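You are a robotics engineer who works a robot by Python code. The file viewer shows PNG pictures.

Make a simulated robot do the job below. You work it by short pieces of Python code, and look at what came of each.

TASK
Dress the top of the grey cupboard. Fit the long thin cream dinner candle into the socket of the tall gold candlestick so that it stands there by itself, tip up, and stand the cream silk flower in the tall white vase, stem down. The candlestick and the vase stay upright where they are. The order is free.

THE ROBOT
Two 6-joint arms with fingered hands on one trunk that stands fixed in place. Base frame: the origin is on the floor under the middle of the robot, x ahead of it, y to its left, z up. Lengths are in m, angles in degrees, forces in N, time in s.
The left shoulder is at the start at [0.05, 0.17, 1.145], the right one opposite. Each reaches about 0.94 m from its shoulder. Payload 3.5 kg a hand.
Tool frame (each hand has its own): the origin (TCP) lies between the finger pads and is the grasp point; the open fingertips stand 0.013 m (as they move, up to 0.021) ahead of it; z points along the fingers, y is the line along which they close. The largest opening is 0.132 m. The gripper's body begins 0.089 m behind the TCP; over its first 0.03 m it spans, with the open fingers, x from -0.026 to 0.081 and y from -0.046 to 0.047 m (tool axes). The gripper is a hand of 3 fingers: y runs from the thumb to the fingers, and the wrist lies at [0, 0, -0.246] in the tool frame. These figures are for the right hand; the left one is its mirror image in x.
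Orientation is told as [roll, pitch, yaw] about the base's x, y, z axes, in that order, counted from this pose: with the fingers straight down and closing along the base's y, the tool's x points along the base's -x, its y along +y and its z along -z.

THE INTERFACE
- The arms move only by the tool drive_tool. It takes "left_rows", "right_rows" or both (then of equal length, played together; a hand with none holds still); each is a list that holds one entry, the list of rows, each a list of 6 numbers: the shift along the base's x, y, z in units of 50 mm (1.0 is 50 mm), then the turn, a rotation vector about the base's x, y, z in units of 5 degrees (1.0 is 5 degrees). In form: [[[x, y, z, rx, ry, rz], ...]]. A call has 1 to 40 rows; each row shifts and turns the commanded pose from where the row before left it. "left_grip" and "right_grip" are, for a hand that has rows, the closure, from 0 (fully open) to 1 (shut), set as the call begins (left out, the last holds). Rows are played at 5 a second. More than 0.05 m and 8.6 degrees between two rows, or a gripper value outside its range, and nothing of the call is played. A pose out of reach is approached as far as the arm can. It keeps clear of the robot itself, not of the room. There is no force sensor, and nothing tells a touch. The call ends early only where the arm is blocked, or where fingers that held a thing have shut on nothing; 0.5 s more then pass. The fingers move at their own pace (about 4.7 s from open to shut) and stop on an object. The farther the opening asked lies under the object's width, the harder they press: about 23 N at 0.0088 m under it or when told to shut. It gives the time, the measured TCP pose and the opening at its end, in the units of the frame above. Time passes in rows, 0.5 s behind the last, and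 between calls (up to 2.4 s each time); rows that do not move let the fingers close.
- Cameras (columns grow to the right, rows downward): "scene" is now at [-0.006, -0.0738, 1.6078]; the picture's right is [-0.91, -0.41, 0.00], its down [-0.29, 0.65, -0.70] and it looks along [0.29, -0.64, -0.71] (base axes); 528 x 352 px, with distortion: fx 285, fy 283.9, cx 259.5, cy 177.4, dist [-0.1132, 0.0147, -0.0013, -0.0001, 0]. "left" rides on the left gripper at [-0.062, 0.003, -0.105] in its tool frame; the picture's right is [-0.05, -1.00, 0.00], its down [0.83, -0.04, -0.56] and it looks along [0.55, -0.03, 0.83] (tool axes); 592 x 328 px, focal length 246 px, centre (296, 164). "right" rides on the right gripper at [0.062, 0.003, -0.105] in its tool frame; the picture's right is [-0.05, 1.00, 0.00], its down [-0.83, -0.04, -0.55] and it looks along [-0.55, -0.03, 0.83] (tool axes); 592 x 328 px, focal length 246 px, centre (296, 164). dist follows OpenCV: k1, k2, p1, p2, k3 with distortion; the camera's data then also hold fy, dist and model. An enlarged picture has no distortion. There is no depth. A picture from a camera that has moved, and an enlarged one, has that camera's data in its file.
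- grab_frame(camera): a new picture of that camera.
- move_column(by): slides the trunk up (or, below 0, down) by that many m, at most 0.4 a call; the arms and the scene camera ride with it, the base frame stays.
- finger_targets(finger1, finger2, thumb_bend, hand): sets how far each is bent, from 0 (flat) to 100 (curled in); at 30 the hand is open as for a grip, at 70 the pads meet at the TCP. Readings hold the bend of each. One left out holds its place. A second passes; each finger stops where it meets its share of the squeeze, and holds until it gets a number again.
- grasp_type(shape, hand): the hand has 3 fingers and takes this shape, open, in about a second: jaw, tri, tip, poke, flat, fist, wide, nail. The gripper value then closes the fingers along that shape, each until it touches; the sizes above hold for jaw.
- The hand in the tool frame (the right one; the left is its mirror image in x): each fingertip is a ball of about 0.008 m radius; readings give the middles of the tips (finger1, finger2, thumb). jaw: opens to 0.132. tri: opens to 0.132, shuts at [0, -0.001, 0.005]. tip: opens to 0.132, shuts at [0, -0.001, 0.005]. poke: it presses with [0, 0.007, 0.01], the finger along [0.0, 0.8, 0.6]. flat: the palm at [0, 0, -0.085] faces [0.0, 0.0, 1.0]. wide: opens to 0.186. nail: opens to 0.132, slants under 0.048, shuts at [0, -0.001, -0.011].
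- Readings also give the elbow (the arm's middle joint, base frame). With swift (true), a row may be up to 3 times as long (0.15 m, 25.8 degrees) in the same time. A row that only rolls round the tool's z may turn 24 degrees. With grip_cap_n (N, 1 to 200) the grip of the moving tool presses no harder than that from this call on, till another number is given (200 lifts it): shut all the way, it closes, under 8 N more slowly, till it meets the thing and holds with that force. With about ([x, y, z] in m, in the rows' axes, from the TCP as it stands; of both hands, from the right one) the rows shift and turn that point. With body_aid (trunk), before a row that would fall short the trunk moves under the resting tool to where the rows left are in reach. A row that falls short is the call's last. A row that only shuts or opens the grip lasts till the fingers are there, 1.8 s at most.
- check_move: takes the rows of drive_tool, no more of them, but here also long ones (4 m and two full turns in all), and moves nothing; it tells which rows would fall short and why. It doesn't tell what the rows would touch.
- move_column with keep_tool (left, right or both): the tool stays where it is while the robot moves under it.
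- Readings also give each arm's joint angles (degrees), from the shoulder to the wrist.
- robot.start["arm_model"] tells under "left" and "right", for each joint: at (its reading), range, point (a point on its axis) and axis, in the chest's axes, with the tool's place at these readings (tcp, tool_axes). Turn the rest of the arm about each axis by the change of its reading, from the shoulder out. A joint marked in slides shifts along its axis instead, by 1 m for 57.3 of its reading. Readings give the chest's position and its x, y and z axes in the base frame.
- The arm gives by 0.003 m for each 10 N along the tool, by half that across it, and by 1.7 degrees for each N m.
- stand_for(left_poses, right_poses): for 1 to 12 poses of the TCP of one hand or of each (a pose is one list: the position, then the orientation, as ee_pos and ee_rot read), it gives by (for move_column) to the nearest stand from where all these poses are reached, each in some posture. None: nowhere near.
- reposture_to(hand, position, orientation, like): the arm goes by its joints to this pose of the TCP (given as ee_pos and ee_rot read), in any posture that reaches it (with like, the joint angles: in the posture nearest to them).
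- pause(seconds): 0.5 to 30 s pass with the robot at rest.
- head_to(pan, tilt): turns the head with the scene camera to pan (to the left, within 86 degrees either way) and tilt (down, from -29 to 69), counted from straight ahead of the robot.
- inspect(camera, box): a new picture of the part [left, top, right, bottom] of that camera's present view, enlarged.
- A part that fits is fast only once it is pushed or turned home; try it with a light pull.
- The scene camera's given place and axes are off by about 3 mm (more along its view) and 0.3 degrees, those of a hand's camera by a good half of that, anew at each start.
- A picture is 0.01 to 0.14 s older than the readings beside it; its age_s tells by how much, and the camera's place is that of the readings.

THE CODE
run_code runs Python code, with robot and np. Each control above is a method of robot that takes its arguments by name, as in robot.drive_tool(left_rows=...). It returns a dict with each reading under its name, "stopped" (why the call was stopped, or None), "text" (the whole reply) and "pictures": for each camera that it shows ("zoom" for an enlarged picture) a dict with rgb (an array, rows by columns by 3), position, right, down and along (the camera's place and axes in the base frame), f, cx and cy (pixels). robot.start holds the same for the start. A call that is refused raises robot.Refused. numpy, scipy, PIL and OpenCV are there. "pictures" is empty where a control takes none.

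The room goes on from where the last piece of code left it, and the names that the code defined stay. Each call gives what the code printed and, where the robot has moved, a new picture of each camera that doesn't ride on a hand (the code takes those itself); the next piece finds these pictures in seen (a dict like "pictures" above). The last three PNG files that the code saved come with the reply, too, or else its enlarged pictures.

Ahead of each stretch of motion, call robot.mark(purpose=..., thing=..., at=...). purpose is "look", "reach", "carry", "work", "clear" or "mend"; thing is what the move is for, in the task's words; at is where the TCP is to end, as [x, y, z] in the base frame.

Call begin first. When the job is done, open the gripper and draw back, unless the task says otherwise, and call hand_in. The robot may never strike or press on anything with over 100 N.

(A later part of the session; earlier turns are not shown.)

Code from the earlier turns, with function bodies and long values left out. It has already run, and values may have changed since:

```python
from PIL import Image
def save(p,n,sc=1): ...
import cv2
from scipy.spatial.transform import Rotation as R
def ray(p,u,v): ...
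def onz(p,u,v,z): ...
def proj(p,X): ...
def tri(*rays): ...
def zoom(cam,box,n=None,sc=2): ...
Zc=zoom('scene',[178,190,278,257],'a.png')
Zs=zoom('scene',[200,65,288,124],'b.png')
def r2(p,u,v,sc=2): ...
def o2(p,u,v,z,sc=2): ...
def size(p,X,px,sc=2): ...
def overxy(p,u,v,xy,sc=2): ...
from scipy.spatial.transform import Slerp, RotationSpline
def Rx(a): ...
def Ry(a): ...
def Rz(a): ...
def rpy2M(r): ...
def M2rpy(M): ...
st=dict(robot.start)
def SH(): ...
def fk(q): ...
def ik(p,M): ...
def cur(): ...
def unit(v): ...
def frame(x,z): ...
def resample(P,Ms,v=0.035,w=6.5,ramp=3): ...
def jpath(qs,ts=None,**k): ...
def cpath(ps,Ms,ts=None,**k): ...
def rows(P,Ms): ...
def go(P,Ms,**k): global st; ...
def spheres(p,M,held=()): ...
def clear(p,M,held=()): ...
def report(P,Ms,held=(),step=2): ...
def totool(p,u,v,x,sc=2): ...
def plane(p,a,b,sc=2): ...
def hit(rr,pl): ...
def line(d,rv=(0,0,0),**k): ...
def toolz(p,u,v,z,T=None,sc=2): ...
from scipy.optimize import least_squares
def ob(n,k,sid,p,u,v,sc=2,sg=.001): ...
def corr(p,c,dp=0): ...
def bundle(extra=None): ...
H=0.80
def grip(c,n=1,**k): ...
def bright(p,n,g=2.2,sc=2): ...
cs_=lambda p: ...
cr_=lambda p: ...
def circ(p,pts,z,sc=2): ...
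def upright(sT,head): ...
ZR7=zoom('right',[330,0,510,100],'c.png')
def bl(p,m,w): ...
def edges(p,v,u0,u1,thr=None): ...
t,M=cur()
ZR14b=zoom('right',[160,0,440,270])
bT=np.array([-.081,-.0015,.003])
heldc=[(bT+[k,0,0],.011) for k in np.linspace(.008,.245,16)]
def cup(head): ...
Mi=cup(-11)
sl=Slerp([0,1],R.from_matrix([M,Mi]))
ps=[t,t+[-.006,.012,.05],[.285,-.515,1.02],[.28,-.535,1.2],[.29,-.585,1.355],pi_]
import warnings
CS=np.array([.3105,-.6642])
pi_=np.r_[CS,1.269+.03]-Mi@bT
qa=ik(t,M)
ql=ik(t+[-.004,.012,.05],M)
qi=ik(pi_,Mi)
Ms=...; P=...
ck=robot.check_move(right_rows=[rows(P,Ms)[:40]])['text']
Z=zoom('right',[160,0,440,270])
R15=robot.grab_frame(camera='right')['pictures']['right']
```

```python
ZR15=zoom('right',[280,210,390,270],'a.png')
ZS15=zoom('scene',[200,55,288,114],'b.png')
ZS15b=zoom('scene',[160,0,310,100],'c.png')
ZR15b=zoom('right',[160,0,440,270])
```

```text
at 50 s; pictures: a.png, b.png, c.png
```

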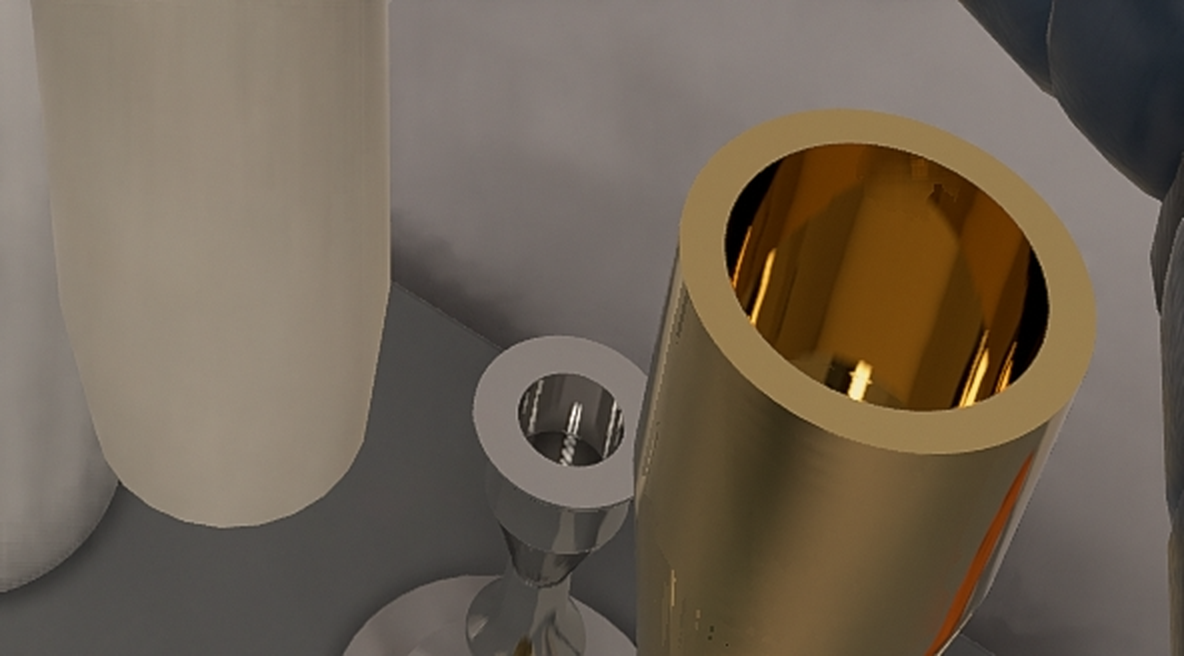

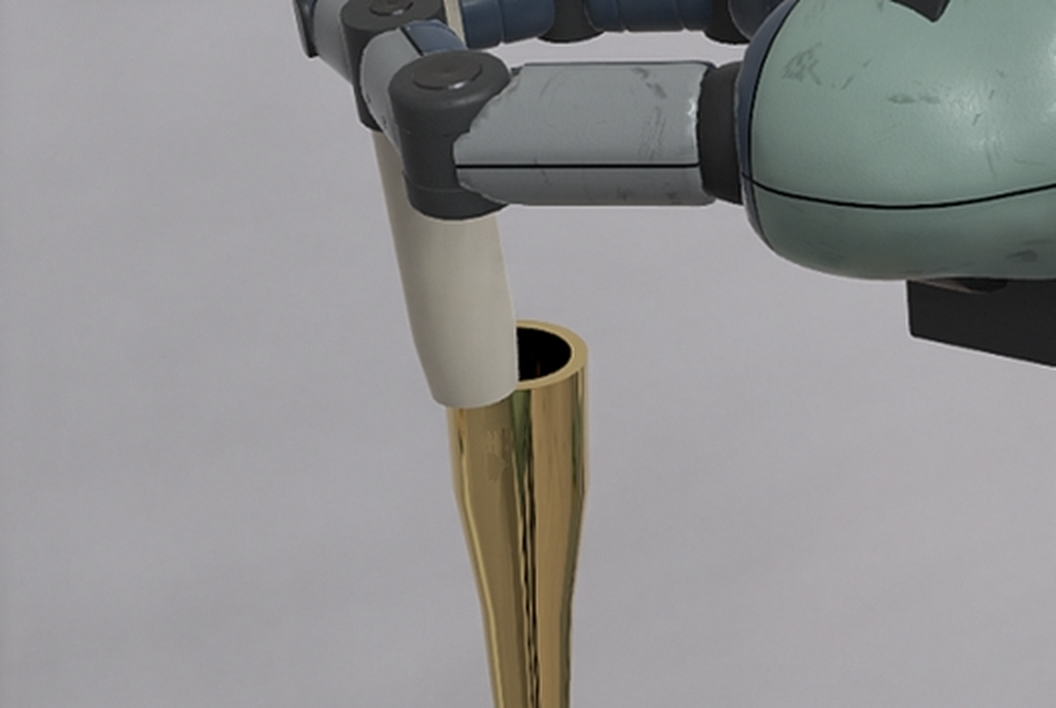

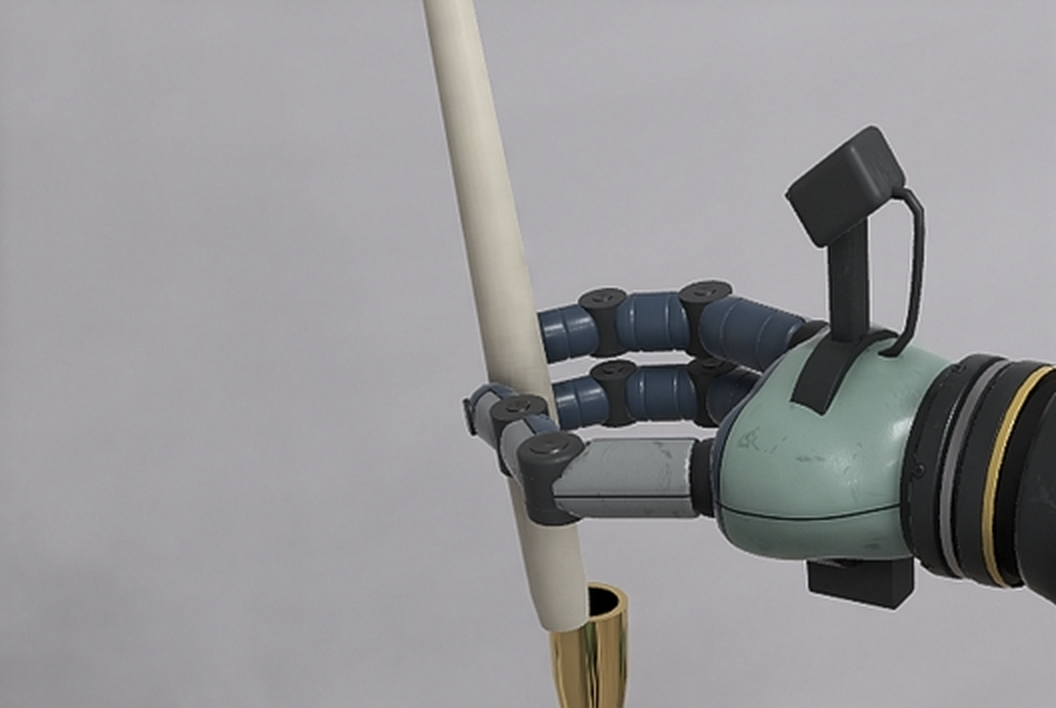

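```python
def fitcirc(views,n,c0,r0):
    n=unit(n)
    def res(x):
        return [np.linalg.norm(hit(r2(p,u,v),(x[:3],n))-x[:3])-x[3] for p,pts in views for u,v in pts]
    s=least_squares(res,np.r_[c0,r0],x_scale=.001,xtol=1e-12,ftol=1e-12,gtol=1e-14);return s.x[:3],s.x[3],np.abs(s.fun).max()
t,M=cur()
sk,rs,e=fitcirc([(cr_(ZR15),[(679,240),(720,149),(840,108),(980,146),(1070,235),(1096,320),(1050,419),(935,454),(800,418),(710,335)]),(cs_(Zs),[(445,236),(470,208),(519,199),(568,207),(593,233),(568,261),(519,270),(470,262)])],[0,0,1],np.r_[CS,1.269],.016);print('socket',sk,rs,e)
print('inner',circ(cr_(ZR15),[(725,246),(770,166),(852,143),(960,174),(1049,305),(1010,387),(922,411),(810,378)],sk[2]))
def mid(p,a,b): 
    o,d1=r2(p,*a);_,d2=r2(p,*b);return unit(d1+d2)
e1=edges(ZS15b,5,200,260);print(e1)
def cedges(p,v,u0,u1):
    g=p['rgb'][v-1:v+2,u0:u1].astype(float).mean(0);g=(g[:,1]-g[:,2]);g=np.convolve(g,[.25,.5,.25],'same');th=(np.median(np.r_[g[1:5],g[-5:-1]])+np.percentile(g,85))/2
    i=np.where(g>th)[0];a,b=i[0],i[-1]
    return u0+.5+a-(g[a]-th)/(g[a]-g[a-1]),u0+.5+b+(g[b]-th)/(g[b]-g[b+1])
for v in (5,50,100,140): print(v,np.array(cedges(ZS15b,v,195,285))*2)
for v in (5,50,100): print(v,np.array(cedges(ZR15b,v,235,335))*2)
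ns=np.cross(r2(cs_(ZS15b),sum(cedges(ZS15b,5,195,285)),11)[1],mid(cs_(ZS15),(413,339),(515,325)))
nr=np.cross(r2(cr_(ZR15b),sum(cedges(ZR15b,5,235,335)),11)[1],mid(cr_(ZR15),(60,298),(390,285)))
ax=unit(np.cross(ns,nr));ax*=np.sign(ax[2]);axT=M.T@ax;print('axis',ax,axT)
ft,rf,e=fitcirc([(cr_(ZR15),[(104,458),(121,487),(152,510),(190,524),(230,528),(272,521),(312,503),(346,474),(364,440)]),(cs_(ZS15),[(433,394),(445,404),(470,407),(497,402),(513,393),(519,380)])],ax,t+M@bT,.009);print('foot',ft,rf,e,M.T@(ft-t))
```

```text
socket [ 0.3129 -0.6639  1.2692] 0.01611499290242645 0.0024672973577313587
inner (array([ 0.3147, -0.6636]), np.float64(0.012476162931127407), np.float64(7.176280113107766e-05))
(np.float64(213.77227722772278), np.float64(212.19254658385094))
5 [424.953  474.4742]
50 [440.6596 492.961 ]
100 [458.3818 513.9517]
140 [472.4989 530.0802]
5 [512.602  614.5962]
50 [518.9022 618.2879]
100 [527.0429 621.6607]
axis [0.0986 0.0635 0.9931] [0.9998 0.0057 0.0165]
foot [ 0.2908 -0.6073  1.2925] 0.007472475869730819 0.0026516029902221286 [-0.081  -0.0025  0.0028]
at 50 s; pictures: none, as the robot has not moved
```

```python
def joint(pr,sk_r,ft_r,ps_sk,sk_s,ps_ft,ft_s,ax,sk0,ft0):
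    def res(x):
        q=dict(cr_(pr));q['position']=q['position']+x[8:11];r=list(x[8:11]/.002*.0001)
        for c,rad,n,vs in ((x[:3],x[3],np.array([0,0,1.]),((q,sk_r),(cs_(ps_sk),sk_s))),(x[4:7],x[7],ax,((q,ft_r),(cs_(ps_ft),ft_s)))):
            r+=[np.linalg.norm(hit(r2(p,u,v),(c,n))-c)-rad for p,pts in vs for u,v in pts]
        return np.array(r)*1000
    s=least_squares(res,np.r_[sk0,.016,ft0,.0088,0,0,0],x_scale=.001);x=s.x
    print('socket',x[:4],'foot',x[4:8],'off',x[8:],'maxres mm',abs(s.fun).max().round(2),'foot-socket mm',(x[4:7]-x[:3])*1000);return x
SKS=[(445,236),(470,208),(519,199),(568,207),(593,233),(568,261),(519,270),(470,262)]
x=joint(ZR15,[(679,240),(720,149),(840,108),(980,146),(1070,235),(1096,320),(1050,419),(935,454),(800,418),(710,335)],[(104,458),(121,487),(152,510),(190,524),(230,528),(272,521),(312,503),(346,474),(364,440)],Zs,SKS,ZS15,[(433,394),(445,404),(470,407),(497,402),(513,393),(519,380)],ax,sk,ft)
fT=M.T@(x[4:7]-t);print(fT)
Mi=cup(-11)@frame(axT,[0,0,1]).T
p2=x[:3]+[0,0,.010]-Mi@fT;print(p2,ik(p2,Mi))
assert np.linalg.norm(p2[:2]-pi_[:2])<.008
P,Ms=cpath([t,(t*.3+p2*.7)+[0,0,.007],p2],[M,Mi,Mi],ts=[0,.65,1],v=.015,w=3,ramp=2)
go(P,Ms)
ZR16=zoom('right',[250,220,360,280],'a.png')
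ZS16=zoom('scene',[200,55,288,114],'b.png')
ZS16b=zoom('scene',[160,0,310,100],'c.png')
ZR16b=zoom('right',[160,0,440,270])
```

```text
socket [ 0.3107 -0.6646  1.2691  0.0161] foot [ 0.2894 -0.6081  1.2931  0.0088] off [-0.0041 -0.001  -0.0001] maxres mm 0.32 foot-socket mm [-21.3426  56.5378  23.9996]
[-0.0806 -0.0015  0.0015]
[ 0.3078 -0.6651  1.3596] [ 87.9146 115.0823   0.4949  85.2419 -77.7605  25.1581]
stopped None t 51.6 [0.3061, -0.6656, 1.3612] [142.8, 88.8, -48.3] w 0.017 [[0.0119, 0.0143, 0.005], [-0.0118, 0.0139, 0.005], [-0.0002, -0.0173, 0.0024]] [88.0, 115.4, 0.0, 4.2, 85.1, -77.7, 25.1] [0.0005, -0.0004, 1.1451]
 err [-1.6566 -0.4721  1.5731] [-0.3941  0.0636 -0.1006]
at 52 s; pictures: scene, a.png, b.png, c.png
```

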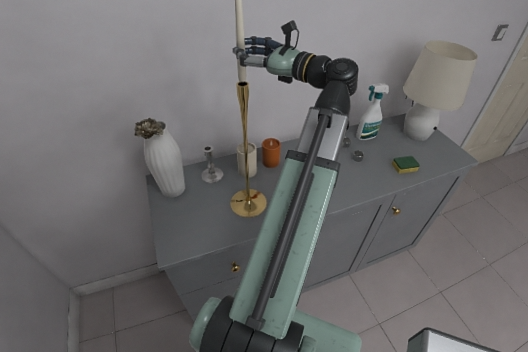

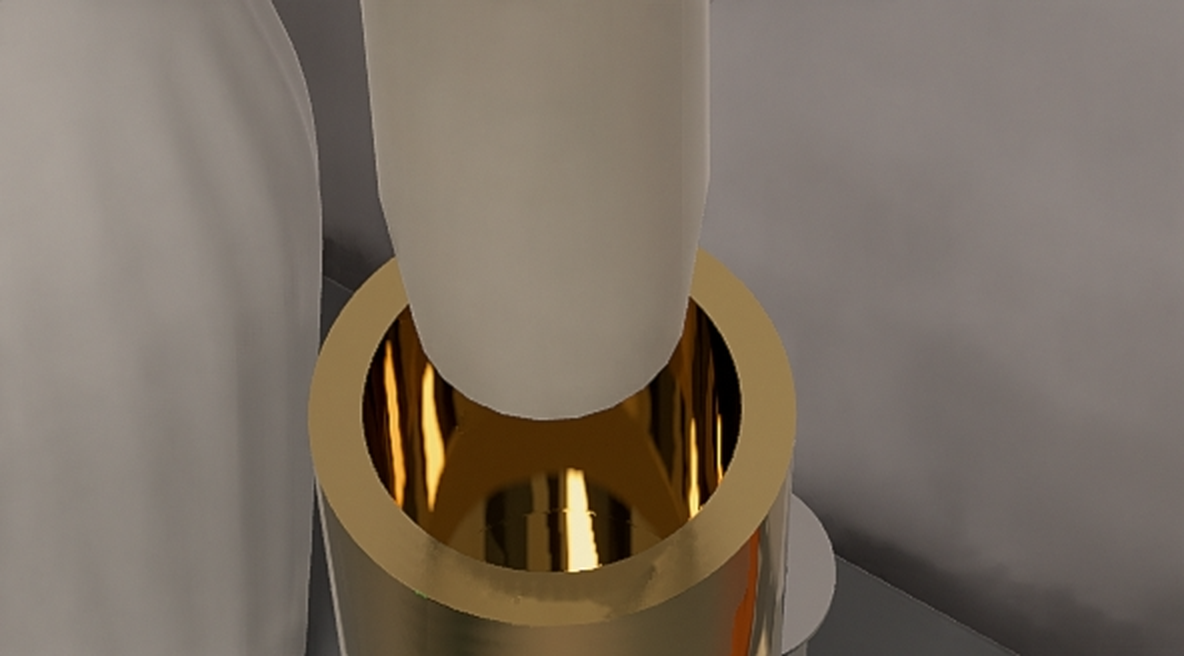

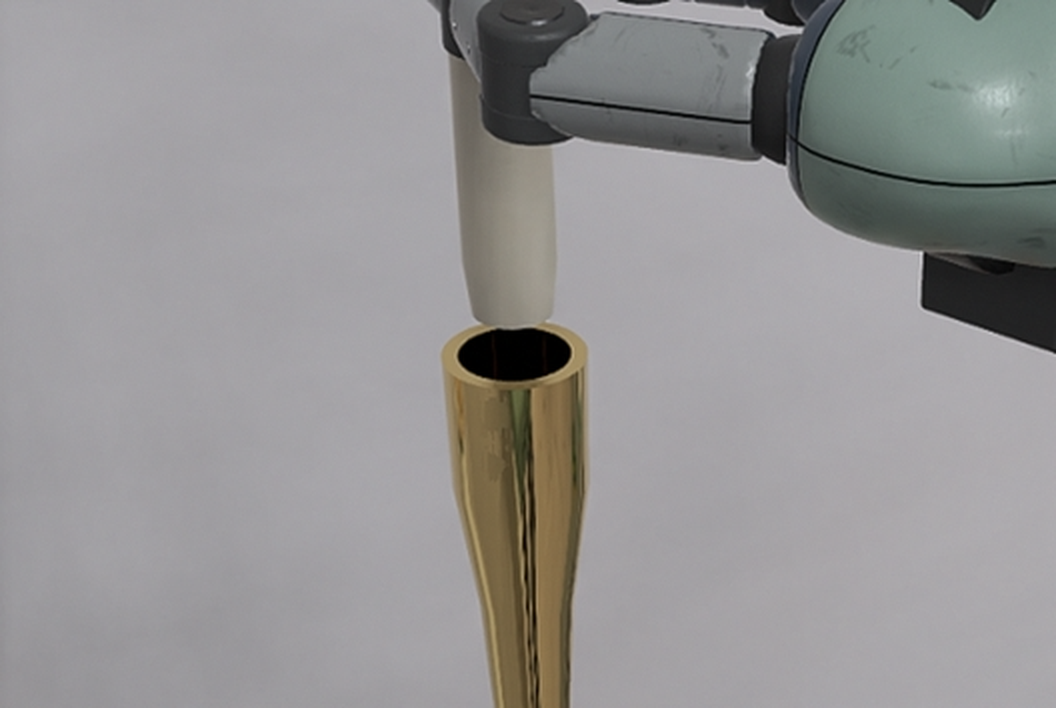

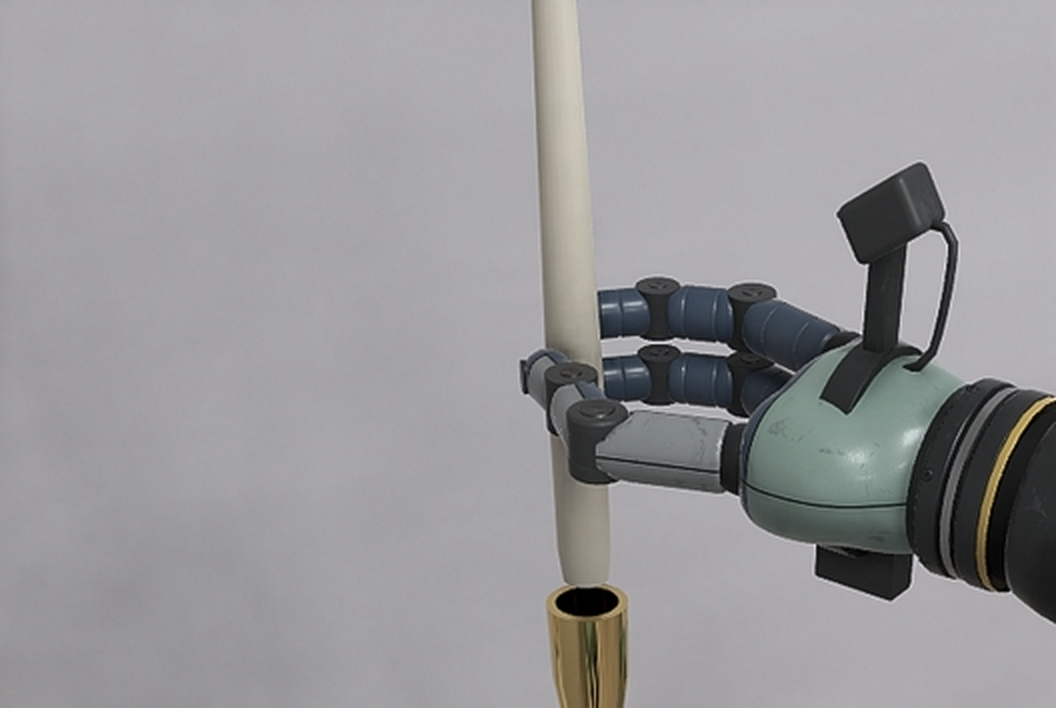

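```python
t,M=cur();T16=cur()
ns=np.cross(r2(cs_(ZS16b),sum(cedges(ZS16b,5,245,310)),11)[1],mid(cs_(ZS16),(463,268),(557,264)))
nr=np.cross(r2(cr_(ZR16b),sum(cedges(ZR16b,5,235,335)),11)[1],mid(cr_(ZR16),(378,190),(709,178)))
ax=unit(np.cross(ns,nr));ax*=np.sign(ax[2]);print('axis',ax,M.T@ax)
x=joint(ZR16,[(309,420),(330,330),(380,272),(720,263),(775,328),(796,410),(770,505),(690,590),(555,626),(420,596),(335,510)],[(425,352),(440,379),(471,402),(508,416),(549,420),(592,413),(632,396),(666,367),(683,333)],ZS16,[(441,356),(467,328),(562,327),(588,353),(562,382),(514,391),(465,383)],ZS16,[(471,314),(485,325),(512,329),(538,324),(552,311)],ax,x[:3],x[:3]+[0,0,.01])
print('cup knee',overxy(cs_(ZS16),520,490,x[:2]))
```

```text
axis [0.002  0.0057 1.    ] [0.9998 0.0067 0.0176]
socket [ 0.3122 -0.6667  1.2675  0.0163] foot [ 0.3121 -0.6668  1.2779  0.009 ] off [-0.003  -0.0008  0.0003] maxres mm 0.35 foot-socket mm [-0.0407 -0.0963 10.3773]
cup knee [ 0.3124 -0.6666  1.2351]
at 52 s; pictures: none, as the robot has not moved
```

```python
robot.mark(purpose='work',thing='long thin cream dinner candle',at=(t-[0,0,.041]).round(3).tolist())
go(*line([0,0,-.034],v=.006,ramp=2))
ZR17=zoom('right',[250,190,360,270],'a.png')
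ZS17=zoom('scene',[200,55,288,114],'b.png')
ZR17b=zoom('right',[160,0,440,270])
```

```text
stopped None t 53.6 [0.3062, -0.6654, 1.3253] [142.6, 88.8, -48.8] w 0.017 [[0.0119, 0.0143, 0.005], [-0.0118, 0.0139, 0.005], [-0.0002, -0.0173, 0.0024]] [88.2, 111.7, 0.0, 3.4, 86.0, -77.5, 21.3] [0.0005, -0.0004, 1.1451]
 err [ 0.1  0.2 -1.9] [-0.0028  0.0031 -0.3   ]
at 54 s; pictures: scene, a.png, b.png
```

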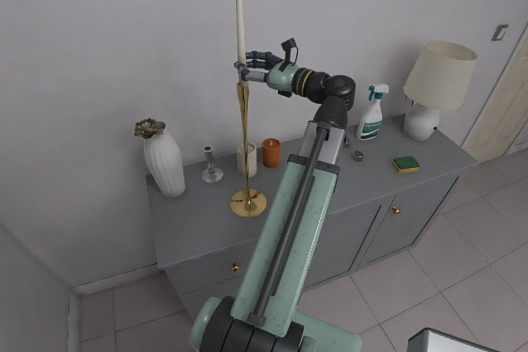

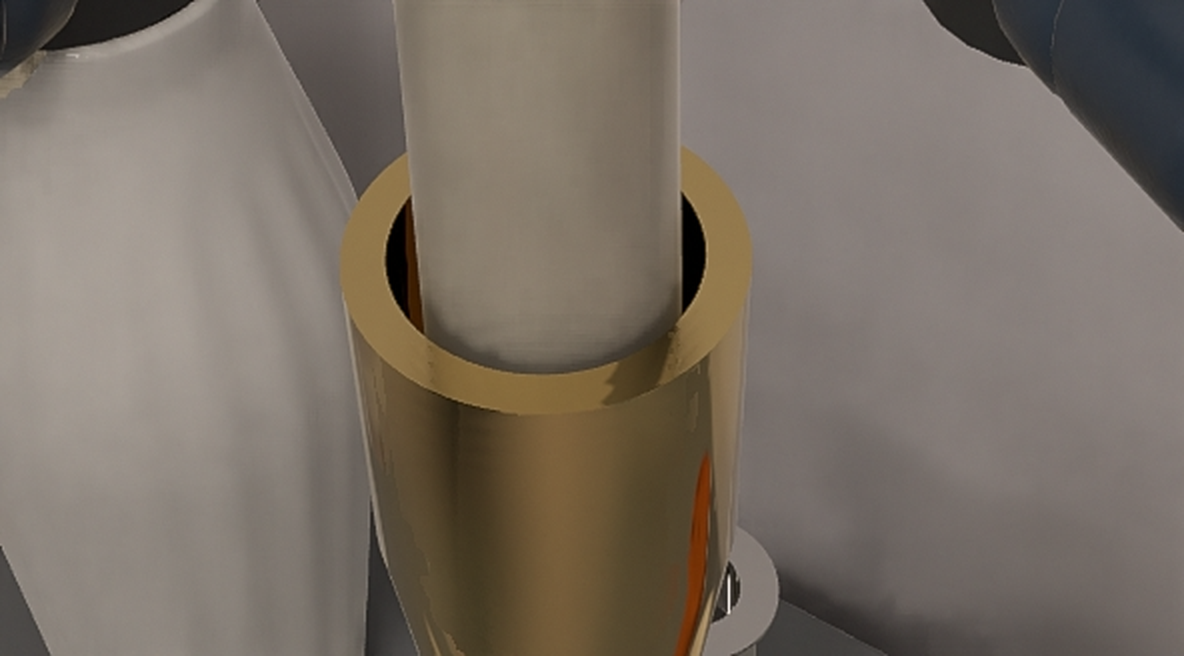

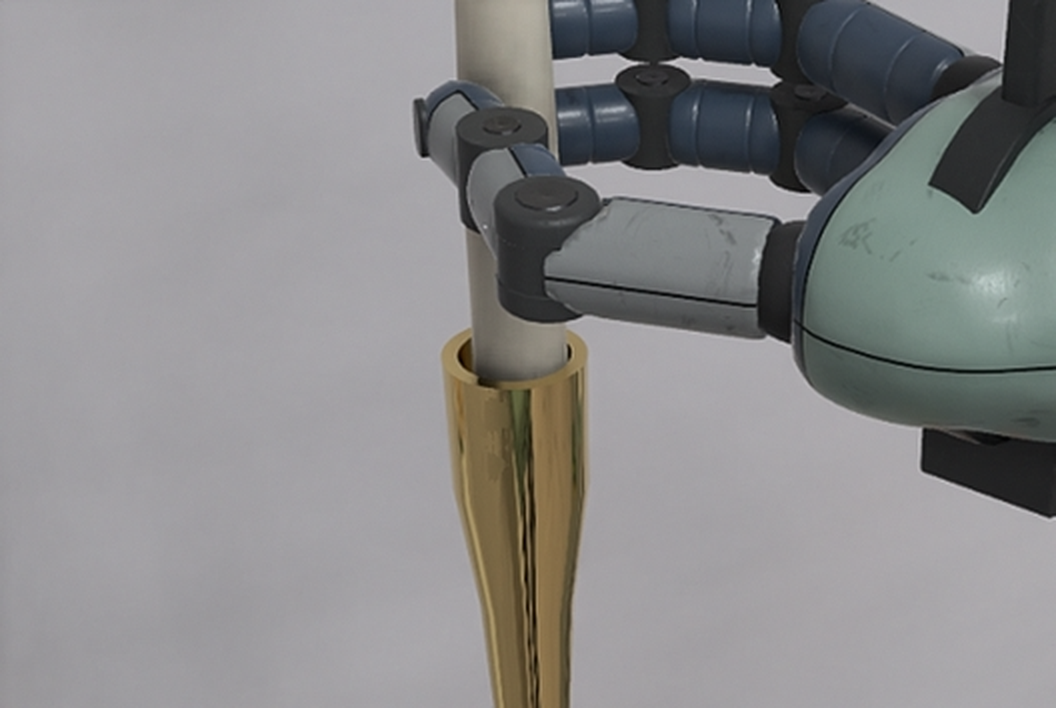

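```python
t,M=cur()
robot.mark(purpose='look',thing='long thin cream dinner candle',at=t.round(3).tolist())
st=robot.head_to(pan=-65.7,tilt=35)
S=robot.grab_frame(camera='scene')['pictures']['scene']
u,v=proj(cs_(S),[.311,-.665,1.485]);boxT=[u-44,v-29,u+44,v+30]
u,v=proj(cs_(S),[.311,-.665,1.285]);boxS=[u-44,v-29,u+44,v+30]
A0=zoom('scene',boxT);B0=zoom('scene',boxS)
def shift(a,b,box):
    x0,y0,x1,y1=box;g=lambda p:cv2.resize(cv2.cvtColor(p['rgb'],cv2.COLOR_RGB2BGR),None,fx=4,fy=4,interpolation=cv2.INTER_CUBIC)
    m=cv2.matchTemplate(g(b),g(a)[y0*4:y1*4,x0*4:x1*4],cv2.TM_CCOEFF_NORMED);_,s,_,l=cv2.minMaxLoc(m)
    return (np.array(l)/4-[x0,y0]),round(s,3)
def mmpx(p,X): return 1/np.linalg.norm(proj(p,np.array(X)+[0,0,.001])-proj(p,X))
robot.mark(purpose='work',thing='long thin cream dinner candle',at=(t-[0,0,.008]).round(3).tolist())
go(*line([.0008,.0003,-.007],v=.0025,ramp=1))
A1=zoom('scene',boxT);B1=zoom('scene',boxS)
def cmp(A0,A1,B0,B1):
    s,q=shift(A0,A1,(235,135,295,215));print('tip',s*mmpx(A0,[.311,-.665,1.485]),q)
    for n,b in dict(thumb=(215,20,300,90),palm=(400,30,500,130),cup=(225,250,305,330)).items():
        s,q=shift(B0,B1,b);print(n,s*mmpx(B0,[.311,-.665,1.3]),q)
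    Image.fromarray(np.vstack([np.hstack([A0['rgb'],A1['rgb']]),np.hstack([B0['rgb'],B1['rgb']])])).save('a.png')
cmp(A0,A1,B0,B1)
```

```text
stopped None t 55.6 [0.3057, -0.6654, 1.3199] [145.9, 88.8, -45.4] w 0.0164 [[0.0119, 0.0143, 0.005], [-0.0118, 0.0139, 0.005], [-0.0002, -0.0173, 0.0024]] [88.1, 111.0, 0.0, 3.3, 86.2, -77.4, 20.6] [-0.0011, -0.0006, 1.1438]
 err [-0.4 -0.5  0.7] [ 0.043  -0.0458 -0.1993]
tip [-0.5519  5.6114] 0.982
thumb [-0.8295  6.1622] 0.994
palm [-1.0665  6.5177] 0.995
cup [0.    0.237] 0.999
at 56 s; pictures: scene, a.png
```

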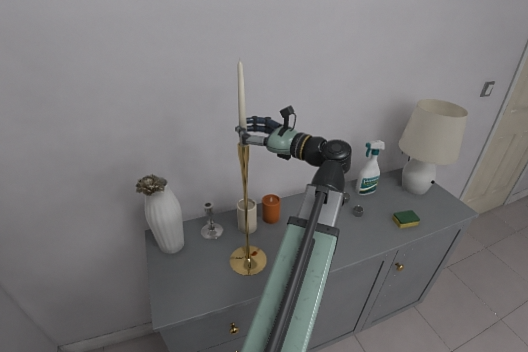

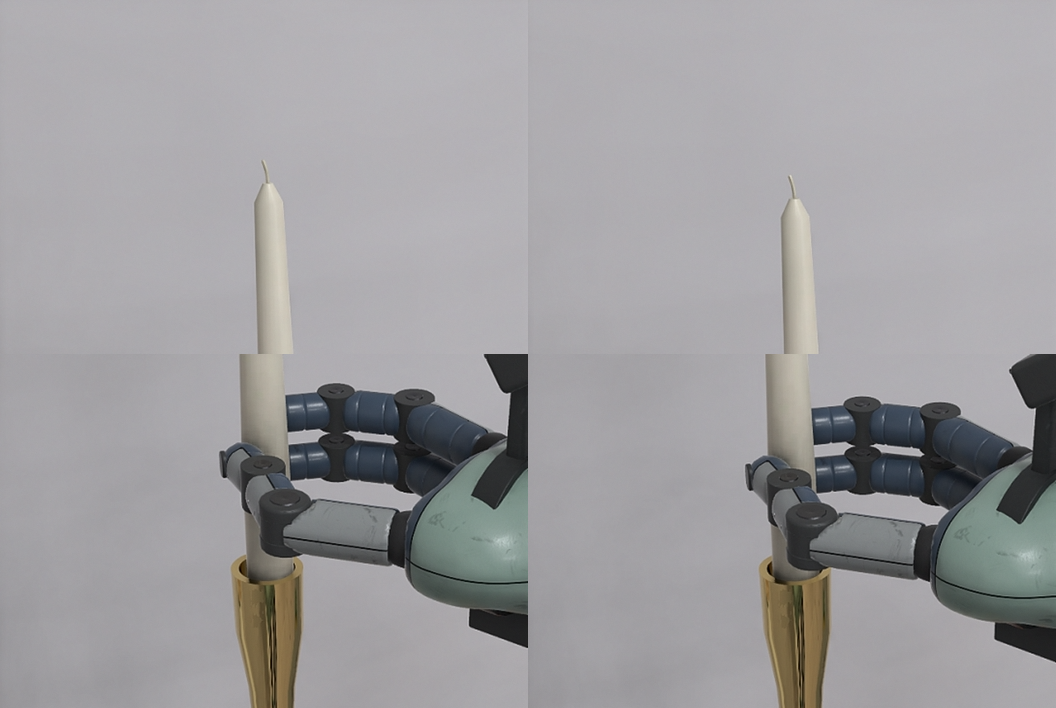

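```python
go(*line([0,0,-.002],v=.001,ramp=0))
A2=zoom('scene',boxT);B2=zoom('scene',boxS)
cmp(A1,A2,B1,B2)
ZR18=zoom('right',[250,180,360,260],'b.png')
```

```text
stopped None t 56.2 [0.3049, -0.6642, 1.3198] [147.9, 88.5, -43.3] w 0.0163 [[0.0119, 0.0143, 0.005], [-0.0118, 0.0139, 0.005], [-0.0002, -0.0173, 0.0024]] [88.2, 110.9, 0.0, 3.3, 86.3, -77.3, 20.4] [-0.0012, -0.0004, 1.1438]
 err [-0.8  1.2  1.9] [-0.176  -0.2474  0.1005]
tip [1.1966 0.5523] 0.975
thumb [0.7113 0.7113] 0.997
palm [0.5927 0.9484] 0.998
cup [ 0.     -0.4742] 0.99
at 56 s; pictures: scene, a.png, b.png
```

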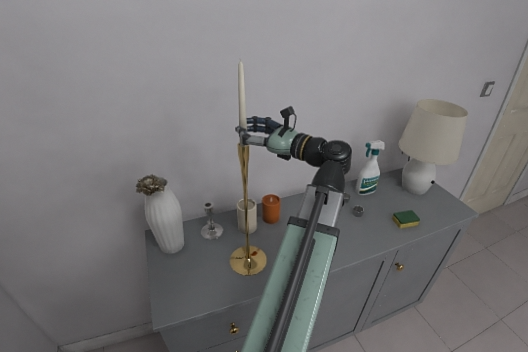

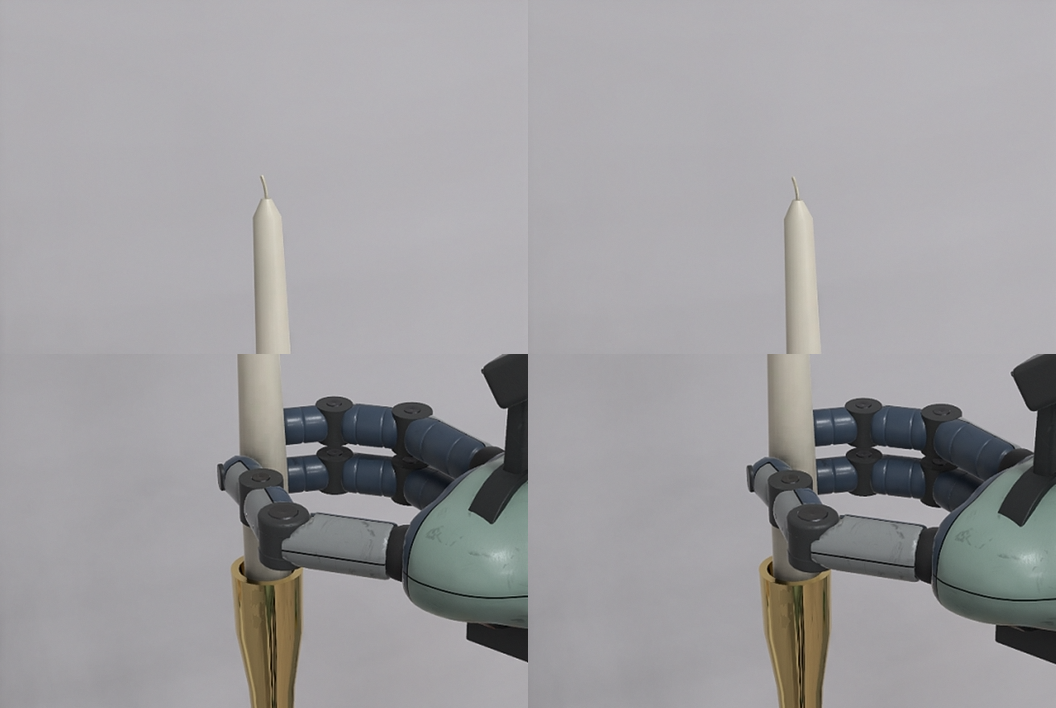

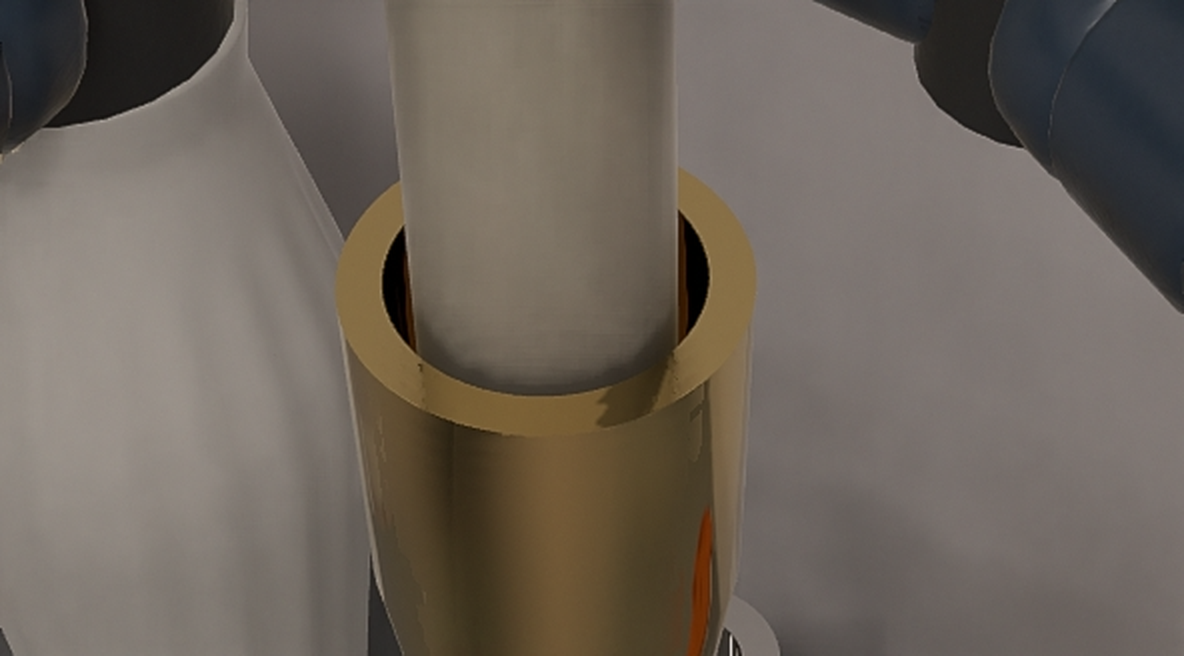

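```python
t,M=cur()
back=-unit(np.r_[M[:2,2],0])*.12
robot.mark(purpose='clear',thing='long thin cream dinner candle',at=(t+back).round(3).tolist())
grip(.55)
A3=zoom('scene',boxT);B3=zoom('scene',boxS)
cmp(A2,A3,B2,B3)
R19=robot.grab_frame(camera='right')['pictures']['right'];bright(R19,'r.png',1.2)
print(robot.check_move(right_rows=[rows(*line(back,v=.02,ramp=2))])['text'])
```

```text
stopped None t 57.4 [0.3053, -0.6656, 1.3164] [143.2, 88.8, -47.9] w 0.0593 [[0.0119, 0.0373, 0.0048], [-0.0114, 0.0373, 0.0049], [-0.0002, -0.039, 0.0036]] [88.2, 110.7, 0.0, 3.3, 86.2, -77.5, 20.2] [-0.001, -0.0007, 1.1437]
 err [ 0.4 -1.4 -3.4] [0.1367 0.2888 0.0987]
tip [-0.4606 -0.6448] 0.968
thumb [51.116  59.6551] 0.696
palm [1.5418 1.5418] 0.81
cup [0.     0.3558] 0.993
every row is in reach
right fingertips at the last pose, as now bent (base frame): [[0.187, -0.678, 1.329], [0.187, -0.678, 1.305], [0.201, -0.604, 1.316]]
at 57 s; pictures: scene, a.png, r.png
```

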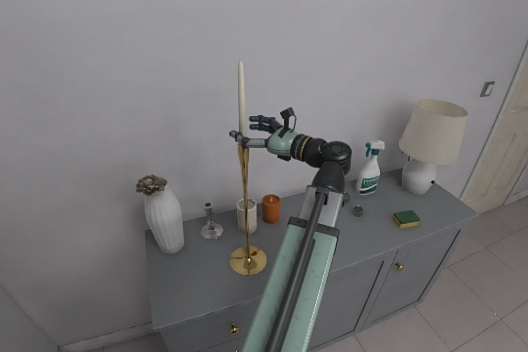

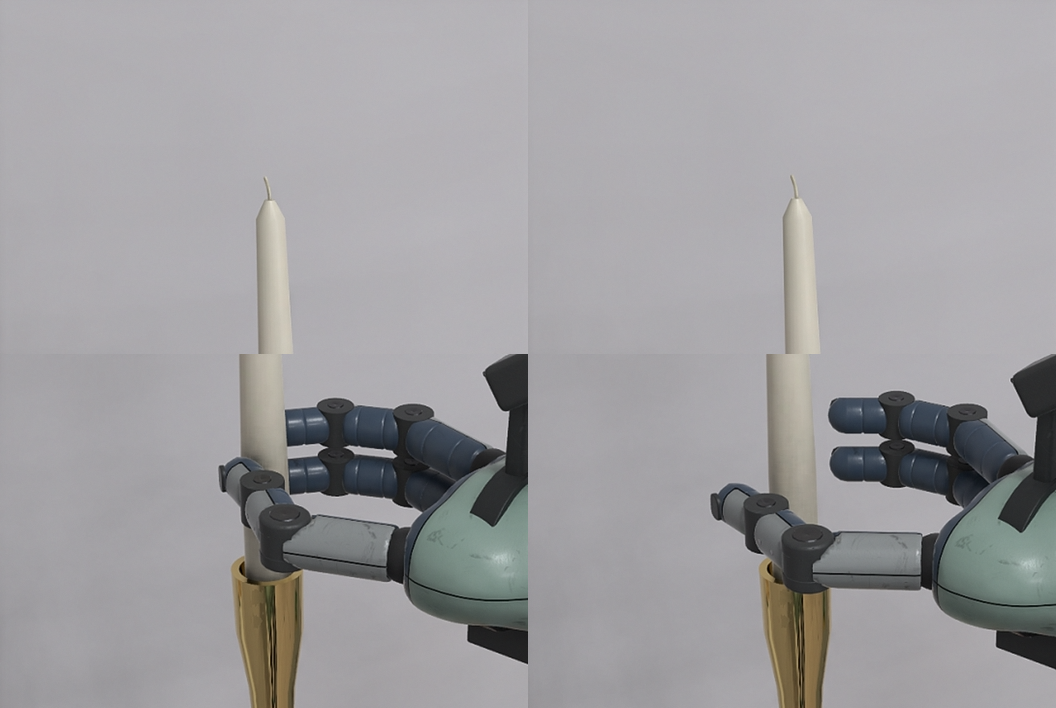

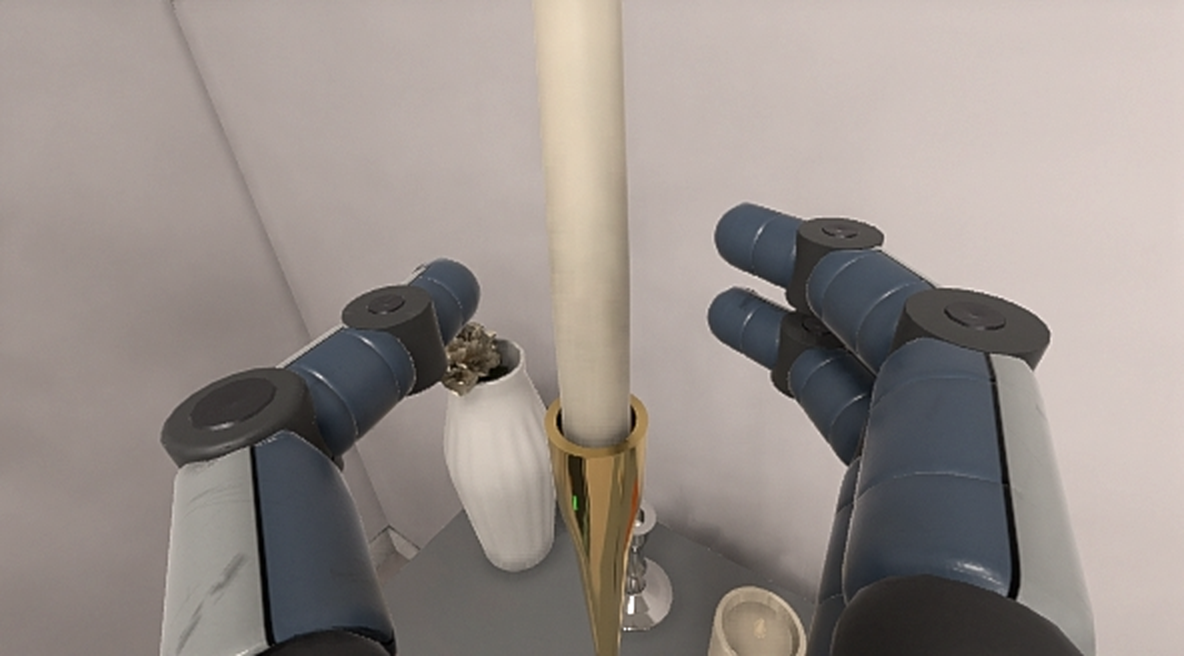

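```python
back=-unit(np.r_[M[:2,2],0])*.15
robot.mark(purpose='clear',thing='long thin cream dinner candle',at=(t+back).round(3).tolist())
go(*line(back,v=.02,ramp=2),right_grip=0)
A4=zoom('scene',boxT);print(shift(A3,A4,(235,135,295,215)))
Sf=zoom('scene',[115,45,480,290],'s.png')
Rf=zoom('right',[150,130,390,290],'r.png')
Sv=zoom('scene',[105,160,285,280],'b.png')
for n,X_ in dict(stick=[.3105,-.6642,.80],vase=[.605,-.607,.80]).items(): print(n,proj(cs_(Sv),X_)*2)
```

```text
stopped None t 59.7 [0.1664, -0.6355, 1.3157] [145.0, 88.8, -45.7] w 0.1313 [[0.011, 0.0739, 0.0041], [-0.0122, 0.0737, 0.006], [-0.0002, -0.0751, 0.0038]] [106.6, 111.0, 0.0, 2.7, 92.9, -94.9, 20.5] [-0.0012, -0.0007, 1.1437]
 err [ 8.2478  0.9876 -0.7   ] [ 0.0258 -0.0275  0.4004]
(array([-0.5,  0. ]), 0.979)
stick [847.29   570.9906]
vase [415.8468 487.4839]
at 60 s; pictures: scene, s.png, r.png, b.png
```

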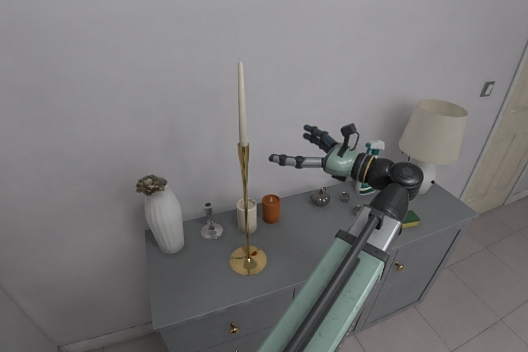

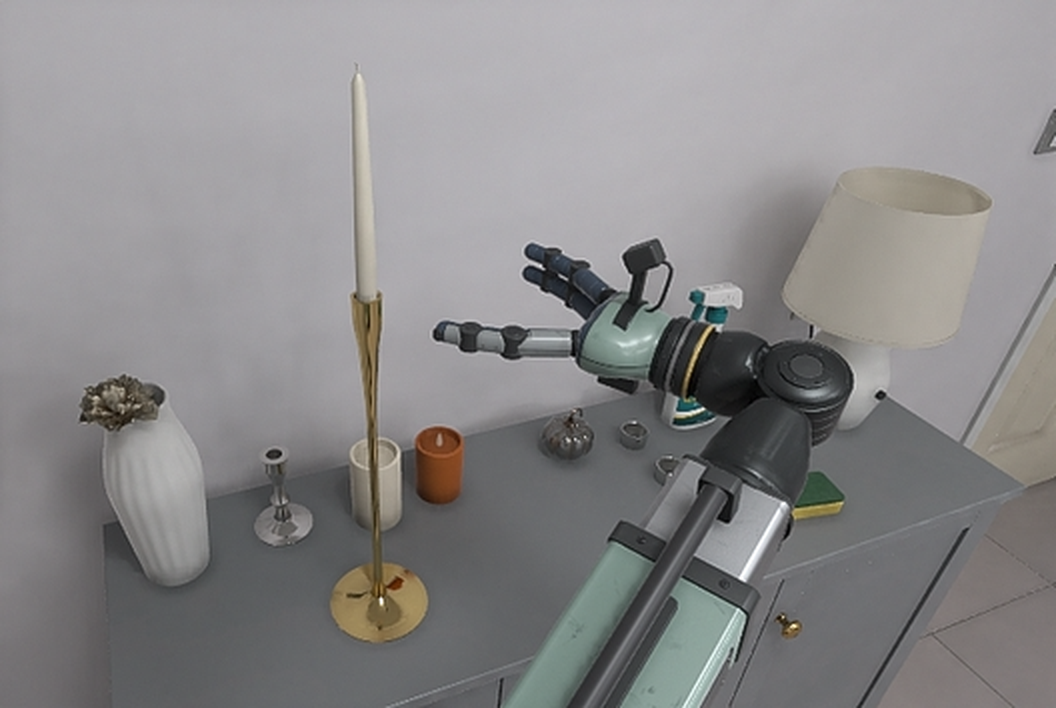

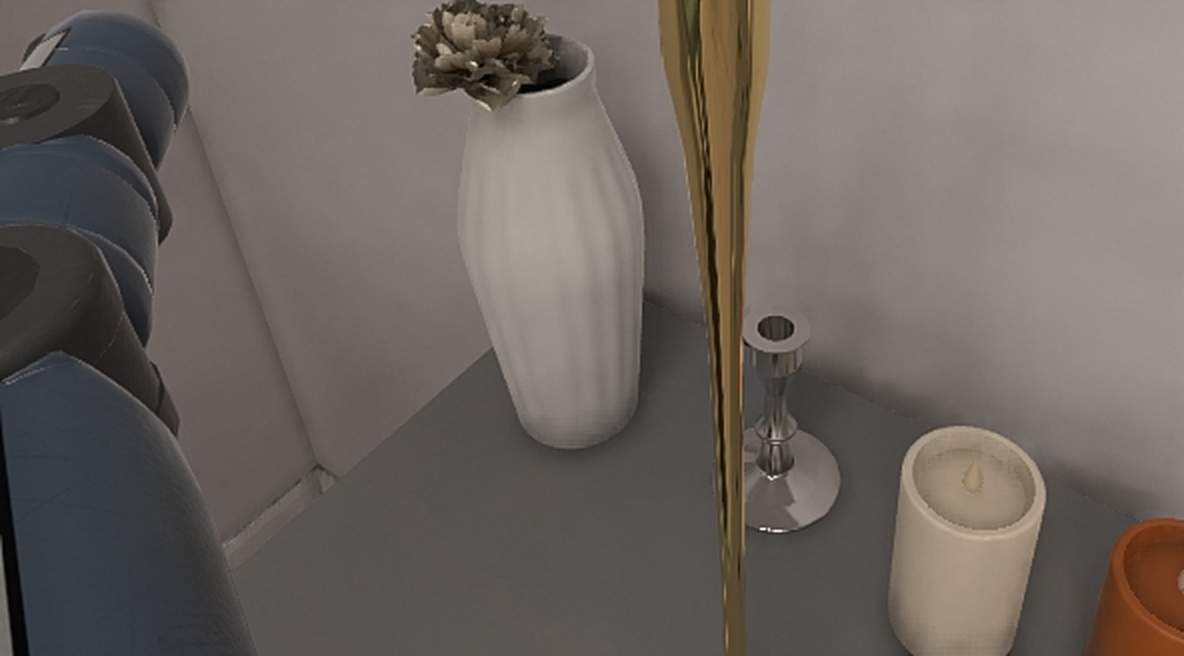

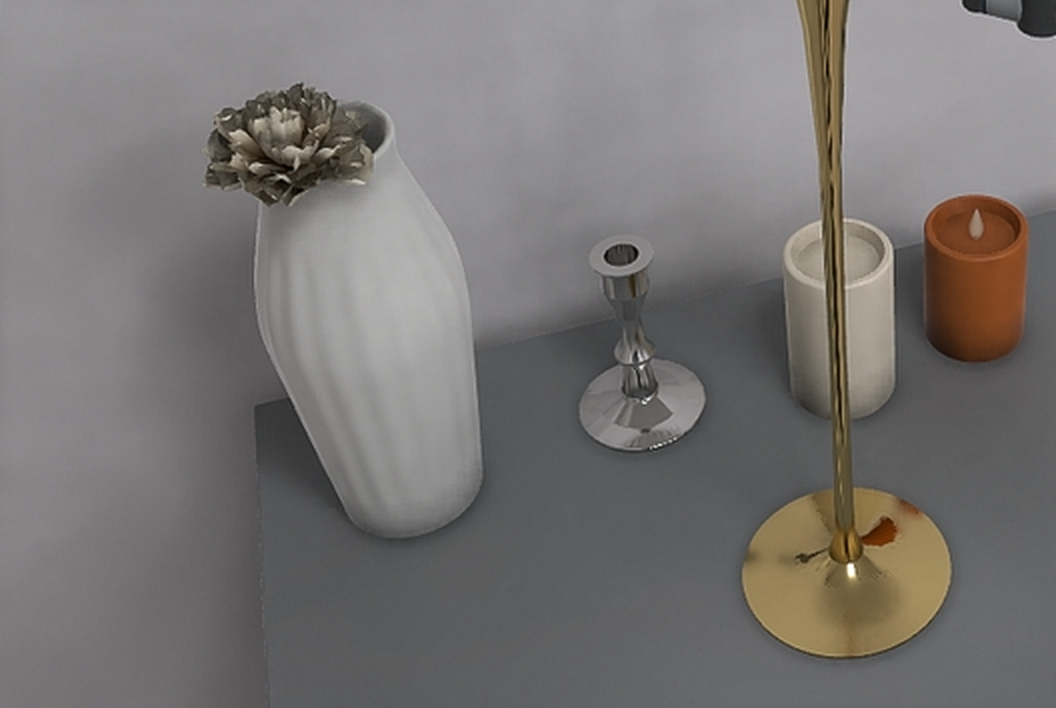

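Request:
hand_in()

```text
Handed in.
```

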